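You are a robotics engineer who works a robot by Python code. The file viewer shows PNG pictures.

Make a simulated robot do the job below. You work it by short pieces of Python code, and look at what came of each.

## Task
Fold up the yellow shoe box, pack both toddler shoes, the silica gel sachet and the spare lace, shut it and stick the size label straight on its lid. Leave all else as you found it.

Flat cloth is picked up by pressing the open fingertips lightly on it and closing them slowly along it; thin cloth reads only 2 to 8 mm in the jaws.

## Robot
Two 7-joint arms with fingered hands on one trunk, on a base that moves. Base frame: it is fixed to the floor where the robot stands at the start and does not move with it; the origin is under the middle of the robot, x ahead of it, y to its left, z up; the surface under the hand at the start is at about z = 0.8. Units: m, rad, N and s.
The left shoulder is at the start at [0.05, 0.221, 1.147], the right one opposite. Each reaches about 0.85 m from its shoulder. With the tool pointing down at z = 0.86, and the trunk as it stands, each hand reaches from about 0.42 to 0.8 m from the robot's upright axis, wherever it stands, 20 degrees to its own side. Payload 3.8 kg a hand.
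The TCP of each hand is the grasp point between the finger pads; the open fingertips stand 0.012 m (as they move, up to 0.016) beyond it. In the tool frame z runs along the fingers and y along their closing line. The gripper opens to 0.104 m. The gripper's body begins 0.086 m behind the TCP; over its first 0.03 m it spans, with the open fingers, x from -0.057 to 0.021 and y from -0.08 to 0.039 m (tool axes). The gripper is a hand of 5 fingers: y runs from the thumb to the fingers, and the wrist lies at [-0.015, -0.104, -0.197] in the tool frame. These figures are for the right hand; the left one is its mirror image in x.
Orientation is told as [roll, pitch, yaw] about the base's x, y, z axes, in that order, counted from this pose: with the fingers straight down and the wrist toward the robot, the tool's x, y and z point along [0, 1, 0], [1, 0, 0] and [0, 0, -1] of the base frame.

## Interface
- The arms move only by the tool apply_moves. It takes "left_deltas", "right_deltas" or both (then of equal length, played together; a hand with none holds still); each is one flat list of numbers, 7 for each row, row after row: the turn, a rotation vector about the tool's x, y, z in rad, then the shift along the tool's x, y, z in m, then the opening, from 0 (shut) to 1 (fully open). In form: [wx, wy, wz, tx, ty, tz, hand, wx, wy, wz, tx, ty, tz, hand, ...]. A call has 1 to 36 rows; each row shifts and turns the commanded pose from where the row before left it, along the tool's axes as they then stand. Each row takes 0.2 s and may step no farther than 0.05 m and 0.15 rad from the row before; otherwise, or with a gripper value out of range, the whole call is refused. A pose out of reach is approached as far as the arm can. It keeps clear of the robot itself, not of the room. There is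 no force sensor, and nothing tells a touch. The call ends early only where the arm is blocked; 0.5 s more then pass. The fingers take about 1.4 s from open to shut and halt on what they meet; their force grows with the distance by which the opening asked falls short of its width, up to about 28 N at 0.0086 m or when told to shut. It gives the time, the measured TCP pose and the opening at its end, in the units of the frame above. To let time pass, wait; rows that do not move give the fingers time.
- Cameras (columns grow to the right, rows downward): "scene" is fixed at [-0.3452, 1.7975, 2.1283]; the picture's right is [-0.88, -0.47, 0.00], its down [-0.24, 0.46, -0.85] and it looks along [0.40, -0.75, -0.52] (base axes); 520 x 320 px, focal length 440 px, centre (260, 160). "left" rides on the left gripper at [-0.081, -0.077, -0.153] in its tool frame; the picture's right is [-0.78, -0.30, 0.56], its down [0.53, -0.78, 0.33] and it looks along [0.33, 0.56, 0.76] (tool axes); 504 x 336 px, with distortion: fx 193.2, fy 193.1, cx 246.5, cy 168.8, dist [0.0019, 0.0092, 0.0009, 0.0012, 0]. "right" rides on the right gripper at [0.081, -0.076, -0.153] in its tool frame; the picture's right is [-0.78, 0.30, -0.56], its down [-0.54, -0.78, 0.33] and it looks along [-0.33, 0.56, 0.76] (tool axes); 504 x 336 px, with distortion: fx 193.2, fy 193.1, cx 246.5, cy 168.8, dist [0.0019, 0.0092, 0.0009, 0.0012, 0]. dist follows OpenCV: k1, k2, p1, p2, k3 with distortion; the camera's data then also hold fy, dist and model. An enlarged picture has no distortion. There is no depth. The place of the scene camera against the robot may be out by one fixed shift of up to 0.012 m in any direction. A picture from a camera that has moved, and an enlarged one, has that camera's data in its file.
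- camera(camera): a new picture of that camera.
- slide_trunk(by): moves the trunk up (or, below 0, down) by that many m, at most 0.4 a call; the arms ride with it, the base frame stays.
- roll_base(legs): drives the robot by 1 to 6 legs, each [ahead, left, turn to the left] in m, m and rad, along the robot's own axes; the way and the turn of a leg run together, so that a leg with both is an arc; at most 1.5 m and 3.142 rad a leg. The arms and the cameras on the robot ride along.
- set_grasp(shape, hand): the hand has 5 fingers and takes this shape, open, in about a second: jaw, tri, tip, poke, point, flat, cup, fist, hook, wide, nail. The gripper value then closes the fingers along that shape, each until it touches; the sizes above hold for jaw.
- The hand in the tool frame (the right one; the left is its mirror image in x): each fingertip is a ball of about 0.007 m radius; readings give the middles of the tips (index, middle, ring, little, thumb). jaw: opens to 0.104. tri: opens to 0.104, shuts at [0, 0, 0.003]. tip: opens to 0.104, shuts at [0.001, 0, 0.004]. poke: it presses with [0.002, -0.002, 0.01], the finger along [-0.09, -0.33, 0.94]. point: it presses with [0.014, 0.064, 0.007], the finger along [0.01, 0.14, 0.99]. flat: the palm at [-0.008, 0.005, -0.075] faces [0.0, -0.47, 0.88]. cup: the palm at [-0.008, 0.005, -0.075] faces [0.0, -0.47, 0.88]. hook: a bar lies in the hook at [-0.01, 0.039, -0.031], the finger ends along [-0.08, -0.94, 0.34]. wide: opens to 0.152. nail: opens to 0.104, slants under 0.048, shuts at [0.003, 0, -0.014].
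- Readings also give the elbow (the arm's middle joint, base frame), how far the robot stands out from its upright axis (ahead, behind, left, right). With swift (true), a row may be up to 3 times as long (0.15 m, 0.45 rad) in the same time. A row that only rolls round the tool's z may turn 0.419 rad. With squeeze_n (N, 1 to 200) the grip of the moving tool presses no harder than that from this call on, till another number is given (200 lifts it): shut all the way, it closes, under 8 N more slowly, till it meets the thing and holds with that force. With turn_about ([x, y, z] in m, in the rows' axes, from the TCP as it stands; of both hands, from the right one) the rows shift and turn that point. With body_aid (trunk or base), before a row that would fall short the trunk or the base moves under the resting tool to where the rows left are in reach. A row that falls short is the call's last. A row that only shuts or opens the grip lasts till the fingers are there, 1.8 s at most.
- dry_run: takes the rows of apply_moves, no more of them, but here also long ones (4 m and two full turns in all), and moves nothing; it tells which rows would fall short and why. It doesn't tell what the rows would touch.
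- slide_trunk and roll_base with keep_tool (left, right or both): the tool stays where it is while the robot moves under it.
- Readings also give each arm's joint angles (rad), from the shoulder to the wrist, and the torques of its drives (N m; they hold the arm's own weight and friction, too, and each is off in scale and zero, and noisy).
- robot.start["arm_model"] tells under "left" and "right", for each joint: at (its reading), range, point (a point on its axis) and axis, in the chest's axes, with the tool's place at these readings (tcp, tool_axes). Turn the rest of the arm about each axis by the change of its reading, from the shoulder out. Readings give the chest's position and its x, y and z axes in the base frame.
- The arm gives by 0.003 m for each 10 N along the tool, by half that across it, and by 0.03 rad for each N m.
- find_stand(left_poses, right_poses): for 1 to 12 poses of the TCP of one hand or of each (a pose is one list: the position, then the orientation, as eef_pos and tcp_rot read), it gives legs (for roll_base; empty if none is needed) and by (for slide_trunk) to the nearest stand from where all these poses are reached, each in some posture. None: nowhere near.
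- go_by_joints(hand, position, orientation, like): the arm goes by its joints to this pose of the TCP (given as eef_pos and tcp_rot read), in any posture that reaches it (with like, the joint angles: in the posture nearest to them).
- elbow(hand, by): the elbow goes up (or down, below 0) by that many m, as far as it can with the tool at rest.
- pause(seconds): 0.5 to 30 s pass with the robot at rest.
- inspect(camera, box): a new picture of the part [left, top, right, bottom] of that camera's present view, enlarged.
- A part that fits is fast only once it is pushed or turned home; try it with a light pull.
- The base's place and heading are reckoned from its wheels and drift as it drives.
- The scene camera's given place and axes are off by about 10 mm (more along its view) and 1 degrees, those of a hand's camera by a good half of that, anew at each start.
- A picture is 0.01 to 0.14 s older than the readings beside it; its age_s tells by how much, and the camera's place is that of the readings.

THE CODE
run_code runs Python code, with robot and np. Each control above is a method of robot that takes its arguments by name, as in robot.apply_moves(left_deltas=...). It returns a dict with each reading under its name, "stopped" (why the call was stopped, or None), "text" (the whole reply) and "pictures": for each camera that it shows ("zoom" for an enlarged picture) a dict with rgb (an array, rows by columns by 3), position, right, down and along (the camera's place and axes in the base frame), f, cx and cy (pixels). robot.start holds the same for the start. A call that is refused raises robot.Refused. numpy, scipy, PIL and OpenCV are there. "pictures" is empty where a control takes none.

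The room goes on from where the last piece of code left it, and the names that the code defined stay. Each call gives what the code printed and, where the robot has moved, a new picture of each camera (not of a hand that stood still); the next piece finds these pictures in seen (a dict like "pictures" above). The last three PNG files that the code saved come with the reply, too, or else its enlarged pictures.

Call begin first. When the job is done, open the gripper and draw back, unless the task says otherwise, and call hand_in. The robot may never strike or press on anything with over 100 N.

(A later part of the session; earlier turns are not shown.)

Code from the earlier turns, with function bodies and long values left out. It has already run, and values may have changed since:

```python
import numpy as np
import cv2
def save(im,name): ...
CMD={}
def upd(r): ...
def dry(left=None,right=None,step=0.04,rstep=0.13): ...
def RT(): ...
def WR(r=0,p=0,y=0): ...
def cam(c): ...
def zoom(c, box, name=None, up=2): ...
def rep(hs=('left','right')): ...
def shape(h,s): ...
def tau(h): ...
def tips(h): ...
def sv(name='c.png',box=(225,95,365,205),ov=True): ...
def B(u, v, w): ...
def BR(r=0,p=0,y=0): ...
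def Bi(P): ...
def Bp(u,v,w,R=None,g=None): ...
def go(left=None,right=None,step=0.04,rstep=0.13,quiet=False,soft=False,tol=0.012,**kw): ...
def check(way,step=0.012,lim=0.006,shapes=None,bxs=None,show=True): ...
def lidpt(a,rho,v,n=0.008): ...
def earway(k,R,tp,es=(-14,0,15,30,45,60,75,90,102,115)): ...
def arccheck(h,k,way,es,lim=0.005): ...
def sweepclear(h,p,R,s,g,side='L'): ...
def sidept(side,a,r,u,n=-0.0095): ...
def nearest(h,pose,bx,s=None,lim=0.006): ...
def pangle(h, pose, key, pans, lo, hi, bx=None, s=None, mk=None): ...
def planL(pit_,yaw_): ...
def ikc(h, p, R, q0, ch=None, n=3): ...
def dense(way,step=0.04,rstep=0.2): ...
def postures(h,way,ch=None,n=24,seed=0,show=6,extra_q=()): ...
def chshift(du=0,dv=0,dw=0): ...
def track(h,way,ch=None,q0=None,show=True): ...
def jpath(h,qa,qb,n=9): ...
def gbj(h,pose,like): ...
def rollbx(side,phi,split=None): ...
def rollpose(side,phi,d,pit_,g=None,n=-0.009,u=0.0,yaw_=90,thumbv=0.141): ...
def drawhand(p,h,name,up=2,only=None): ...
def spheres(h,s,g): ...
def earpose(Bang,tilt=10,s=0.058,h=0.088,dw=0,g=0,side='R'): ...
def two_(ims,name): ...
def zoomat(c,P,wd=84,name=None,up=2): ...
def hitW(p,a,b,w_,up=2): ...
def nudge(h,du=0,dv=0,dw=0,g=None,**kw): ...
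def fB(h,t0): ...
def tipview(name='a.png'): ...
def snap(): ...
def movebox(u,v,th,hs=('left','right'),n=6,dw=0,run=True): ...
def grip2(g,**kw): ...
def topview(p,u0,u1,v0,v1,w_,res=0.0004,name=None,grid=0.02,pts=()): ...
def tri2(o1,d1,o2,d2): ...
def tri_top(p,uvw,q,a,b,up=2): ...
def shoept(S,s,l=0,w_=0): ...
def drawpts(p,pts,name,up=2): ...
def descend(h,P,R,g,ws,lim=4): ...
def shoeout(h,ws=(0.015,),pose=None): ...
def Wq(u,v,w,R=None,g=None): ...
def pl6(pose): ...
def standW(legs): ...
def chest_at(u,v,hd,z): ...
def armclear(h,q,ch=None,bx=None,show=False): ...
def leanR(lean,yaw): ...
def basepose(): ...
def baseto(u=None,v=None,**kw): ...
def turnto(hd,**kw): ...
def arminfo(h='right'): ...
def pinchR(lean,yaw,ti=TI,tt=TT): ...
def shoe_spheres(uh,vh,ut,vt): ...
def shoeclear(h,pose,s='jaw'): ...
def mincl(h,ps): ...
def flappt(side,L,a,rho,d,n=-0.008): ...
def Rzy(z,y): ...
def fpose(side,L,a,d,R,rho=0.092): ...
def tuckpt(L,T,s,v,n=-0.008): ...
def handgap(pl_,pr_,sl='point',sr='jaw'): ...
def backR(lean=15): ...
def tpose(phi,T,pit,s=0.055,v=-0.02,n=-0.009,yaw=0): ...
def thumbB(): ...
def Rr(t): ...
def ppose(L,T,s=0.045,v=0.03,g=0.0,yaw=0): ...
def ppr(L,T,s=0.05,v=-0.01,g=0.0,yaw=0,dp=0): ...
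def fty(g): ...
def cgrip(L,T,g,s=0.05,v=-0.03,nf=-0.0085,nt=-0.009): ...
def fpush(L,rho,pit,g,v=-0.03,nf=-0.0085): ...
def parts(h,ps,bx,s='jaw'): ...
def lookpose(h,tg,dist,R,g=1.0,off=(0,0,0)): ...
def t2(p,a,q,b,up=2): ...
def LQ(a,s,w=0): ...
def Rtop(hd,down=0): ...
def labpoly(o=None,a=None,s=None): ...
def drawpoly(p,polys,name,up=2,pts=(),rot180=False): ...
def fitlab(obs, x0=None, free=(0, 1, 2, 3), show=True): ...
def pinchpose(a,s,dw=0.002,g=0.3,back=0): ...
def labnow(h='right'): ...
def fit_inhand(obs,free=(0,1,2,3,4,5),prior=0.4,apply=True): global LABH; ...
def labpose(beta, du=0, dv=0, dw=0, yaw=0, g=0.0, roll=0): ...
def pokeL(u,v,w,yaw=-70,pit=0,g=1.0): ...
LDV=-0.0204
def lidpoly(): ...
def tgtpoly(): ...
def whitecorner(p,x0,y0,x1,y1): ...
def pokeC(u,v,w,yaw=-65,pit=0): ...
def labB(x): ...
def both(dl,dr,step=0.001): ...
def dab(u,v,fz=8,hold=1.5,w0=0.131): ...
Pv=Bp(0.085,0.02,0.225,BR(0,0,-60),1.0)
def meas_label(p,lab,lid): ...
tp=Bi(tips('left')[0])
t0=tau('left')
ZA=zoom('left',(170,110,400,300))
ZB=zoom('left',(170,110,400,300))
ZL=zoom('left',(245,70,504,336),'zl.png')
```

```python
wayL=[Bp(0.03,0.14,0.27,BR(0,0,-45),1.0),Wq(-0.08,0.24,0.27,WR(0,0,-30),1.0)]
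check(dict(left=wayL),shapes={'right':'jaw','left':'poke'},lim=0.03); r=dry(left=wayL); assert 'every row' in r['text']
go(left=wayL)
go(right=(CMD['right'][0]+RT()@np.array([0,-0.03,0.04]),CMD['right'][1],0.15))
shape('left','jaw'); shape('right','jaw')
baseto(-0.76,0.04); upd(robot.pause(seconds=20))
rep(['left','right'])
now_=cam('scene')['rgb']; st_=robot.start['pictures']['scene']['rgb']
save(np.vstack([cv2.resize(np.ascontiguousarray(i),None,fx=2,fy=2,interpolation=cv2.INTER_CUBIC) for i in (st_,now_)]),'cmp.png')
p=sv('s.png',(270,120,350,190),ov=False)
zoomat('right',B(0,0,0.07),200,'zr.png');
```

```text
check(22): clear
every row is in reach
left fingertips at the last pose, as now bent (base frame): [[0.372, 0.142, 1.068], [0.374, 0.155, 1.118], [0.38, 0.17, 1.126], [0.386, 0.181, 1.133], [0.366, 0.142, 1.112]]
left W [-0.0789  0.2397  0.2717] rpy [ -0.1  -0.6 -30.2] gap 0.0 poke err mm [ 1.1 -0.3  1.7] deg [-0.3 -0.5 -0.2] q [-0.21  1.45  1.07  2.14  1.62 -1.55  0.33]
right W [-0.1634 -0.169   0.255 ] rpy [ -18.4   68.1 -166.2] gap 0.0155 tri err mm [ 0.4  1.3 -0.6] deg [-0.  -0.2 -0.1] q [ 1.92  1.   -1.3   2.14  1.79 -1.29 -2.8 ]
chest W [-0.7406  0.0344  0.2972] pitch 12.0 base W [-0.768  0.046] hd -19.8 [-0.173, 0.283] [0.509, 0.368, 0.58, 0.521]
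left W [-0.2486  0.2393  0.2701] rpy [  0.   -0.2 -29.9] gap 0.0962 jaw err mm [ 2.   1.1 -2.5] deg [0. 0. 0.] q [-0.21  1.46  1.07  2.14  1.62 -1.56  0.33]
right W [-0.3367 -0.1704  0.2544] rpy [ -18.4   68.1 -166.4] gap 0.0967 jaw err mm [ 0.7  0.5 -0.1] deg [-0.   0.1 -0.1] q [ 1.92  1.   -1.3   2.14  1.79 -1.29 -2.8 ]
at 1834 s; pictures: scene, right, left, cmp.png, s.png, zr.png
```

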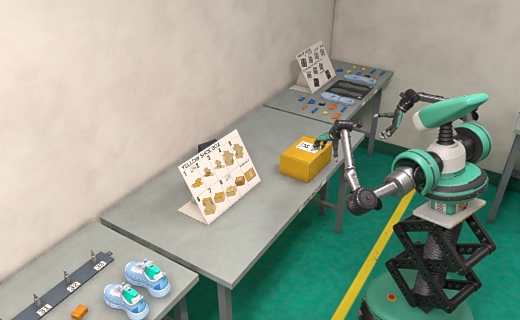

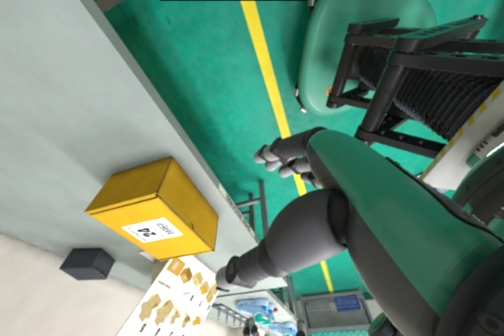

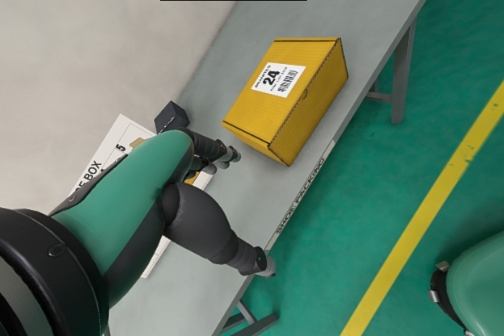

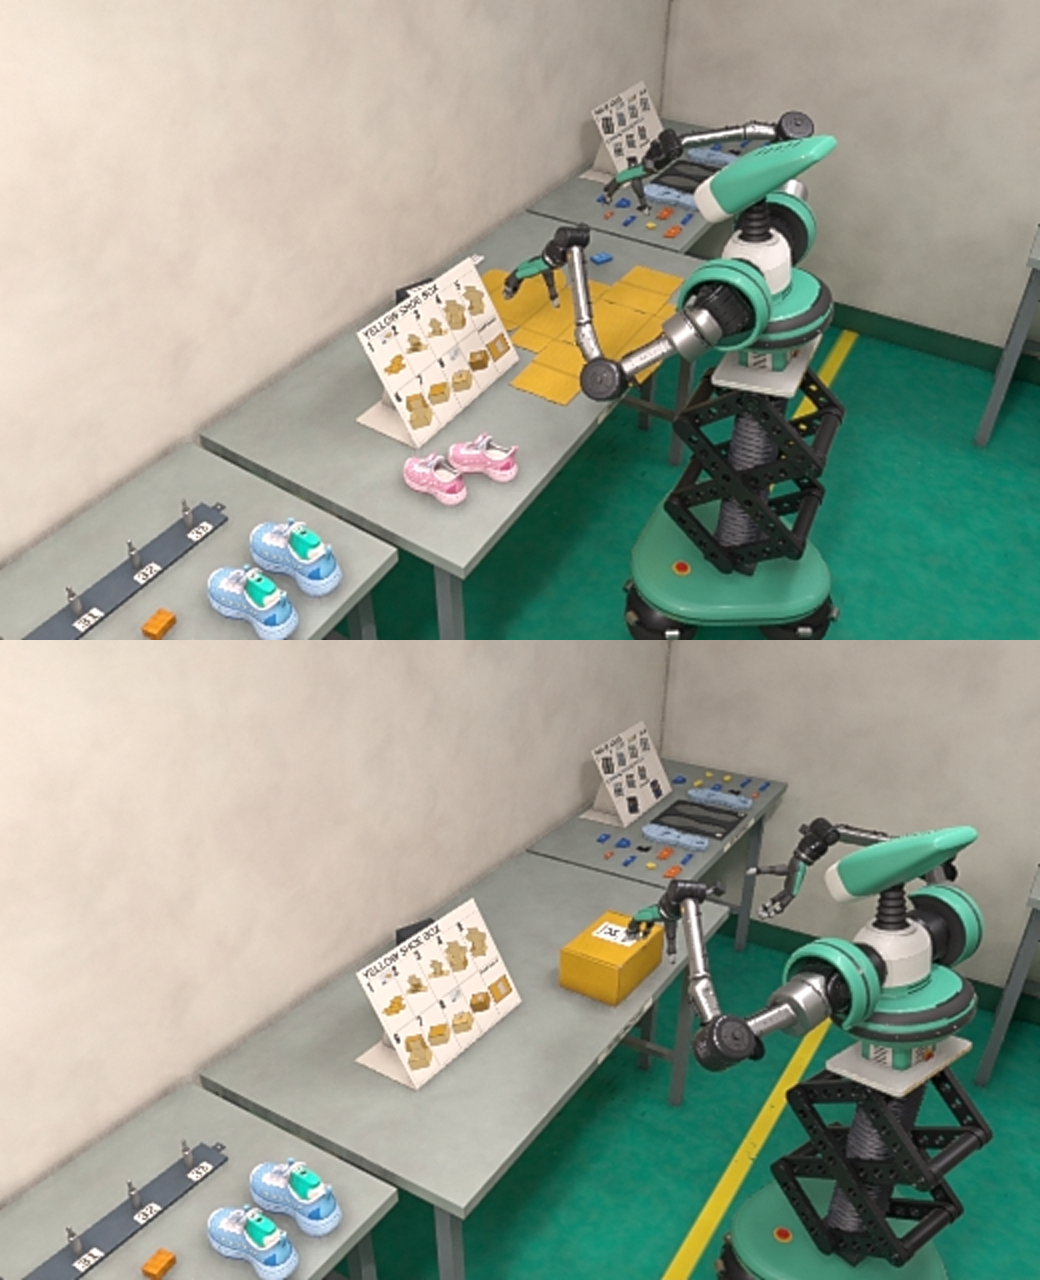

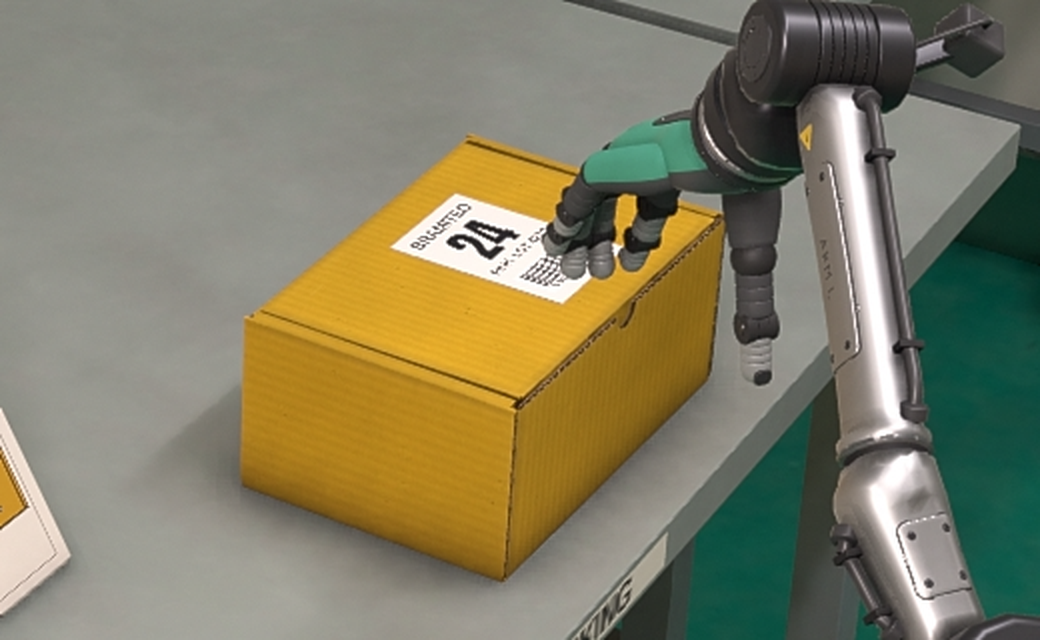

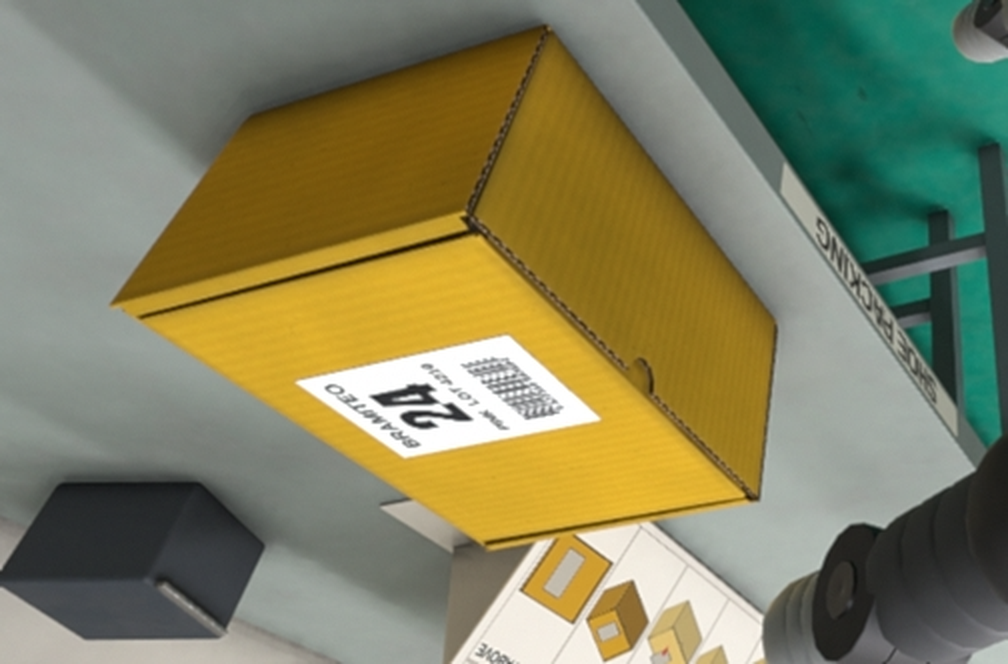

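Request:
hand_in()

```text
Handed in.
```

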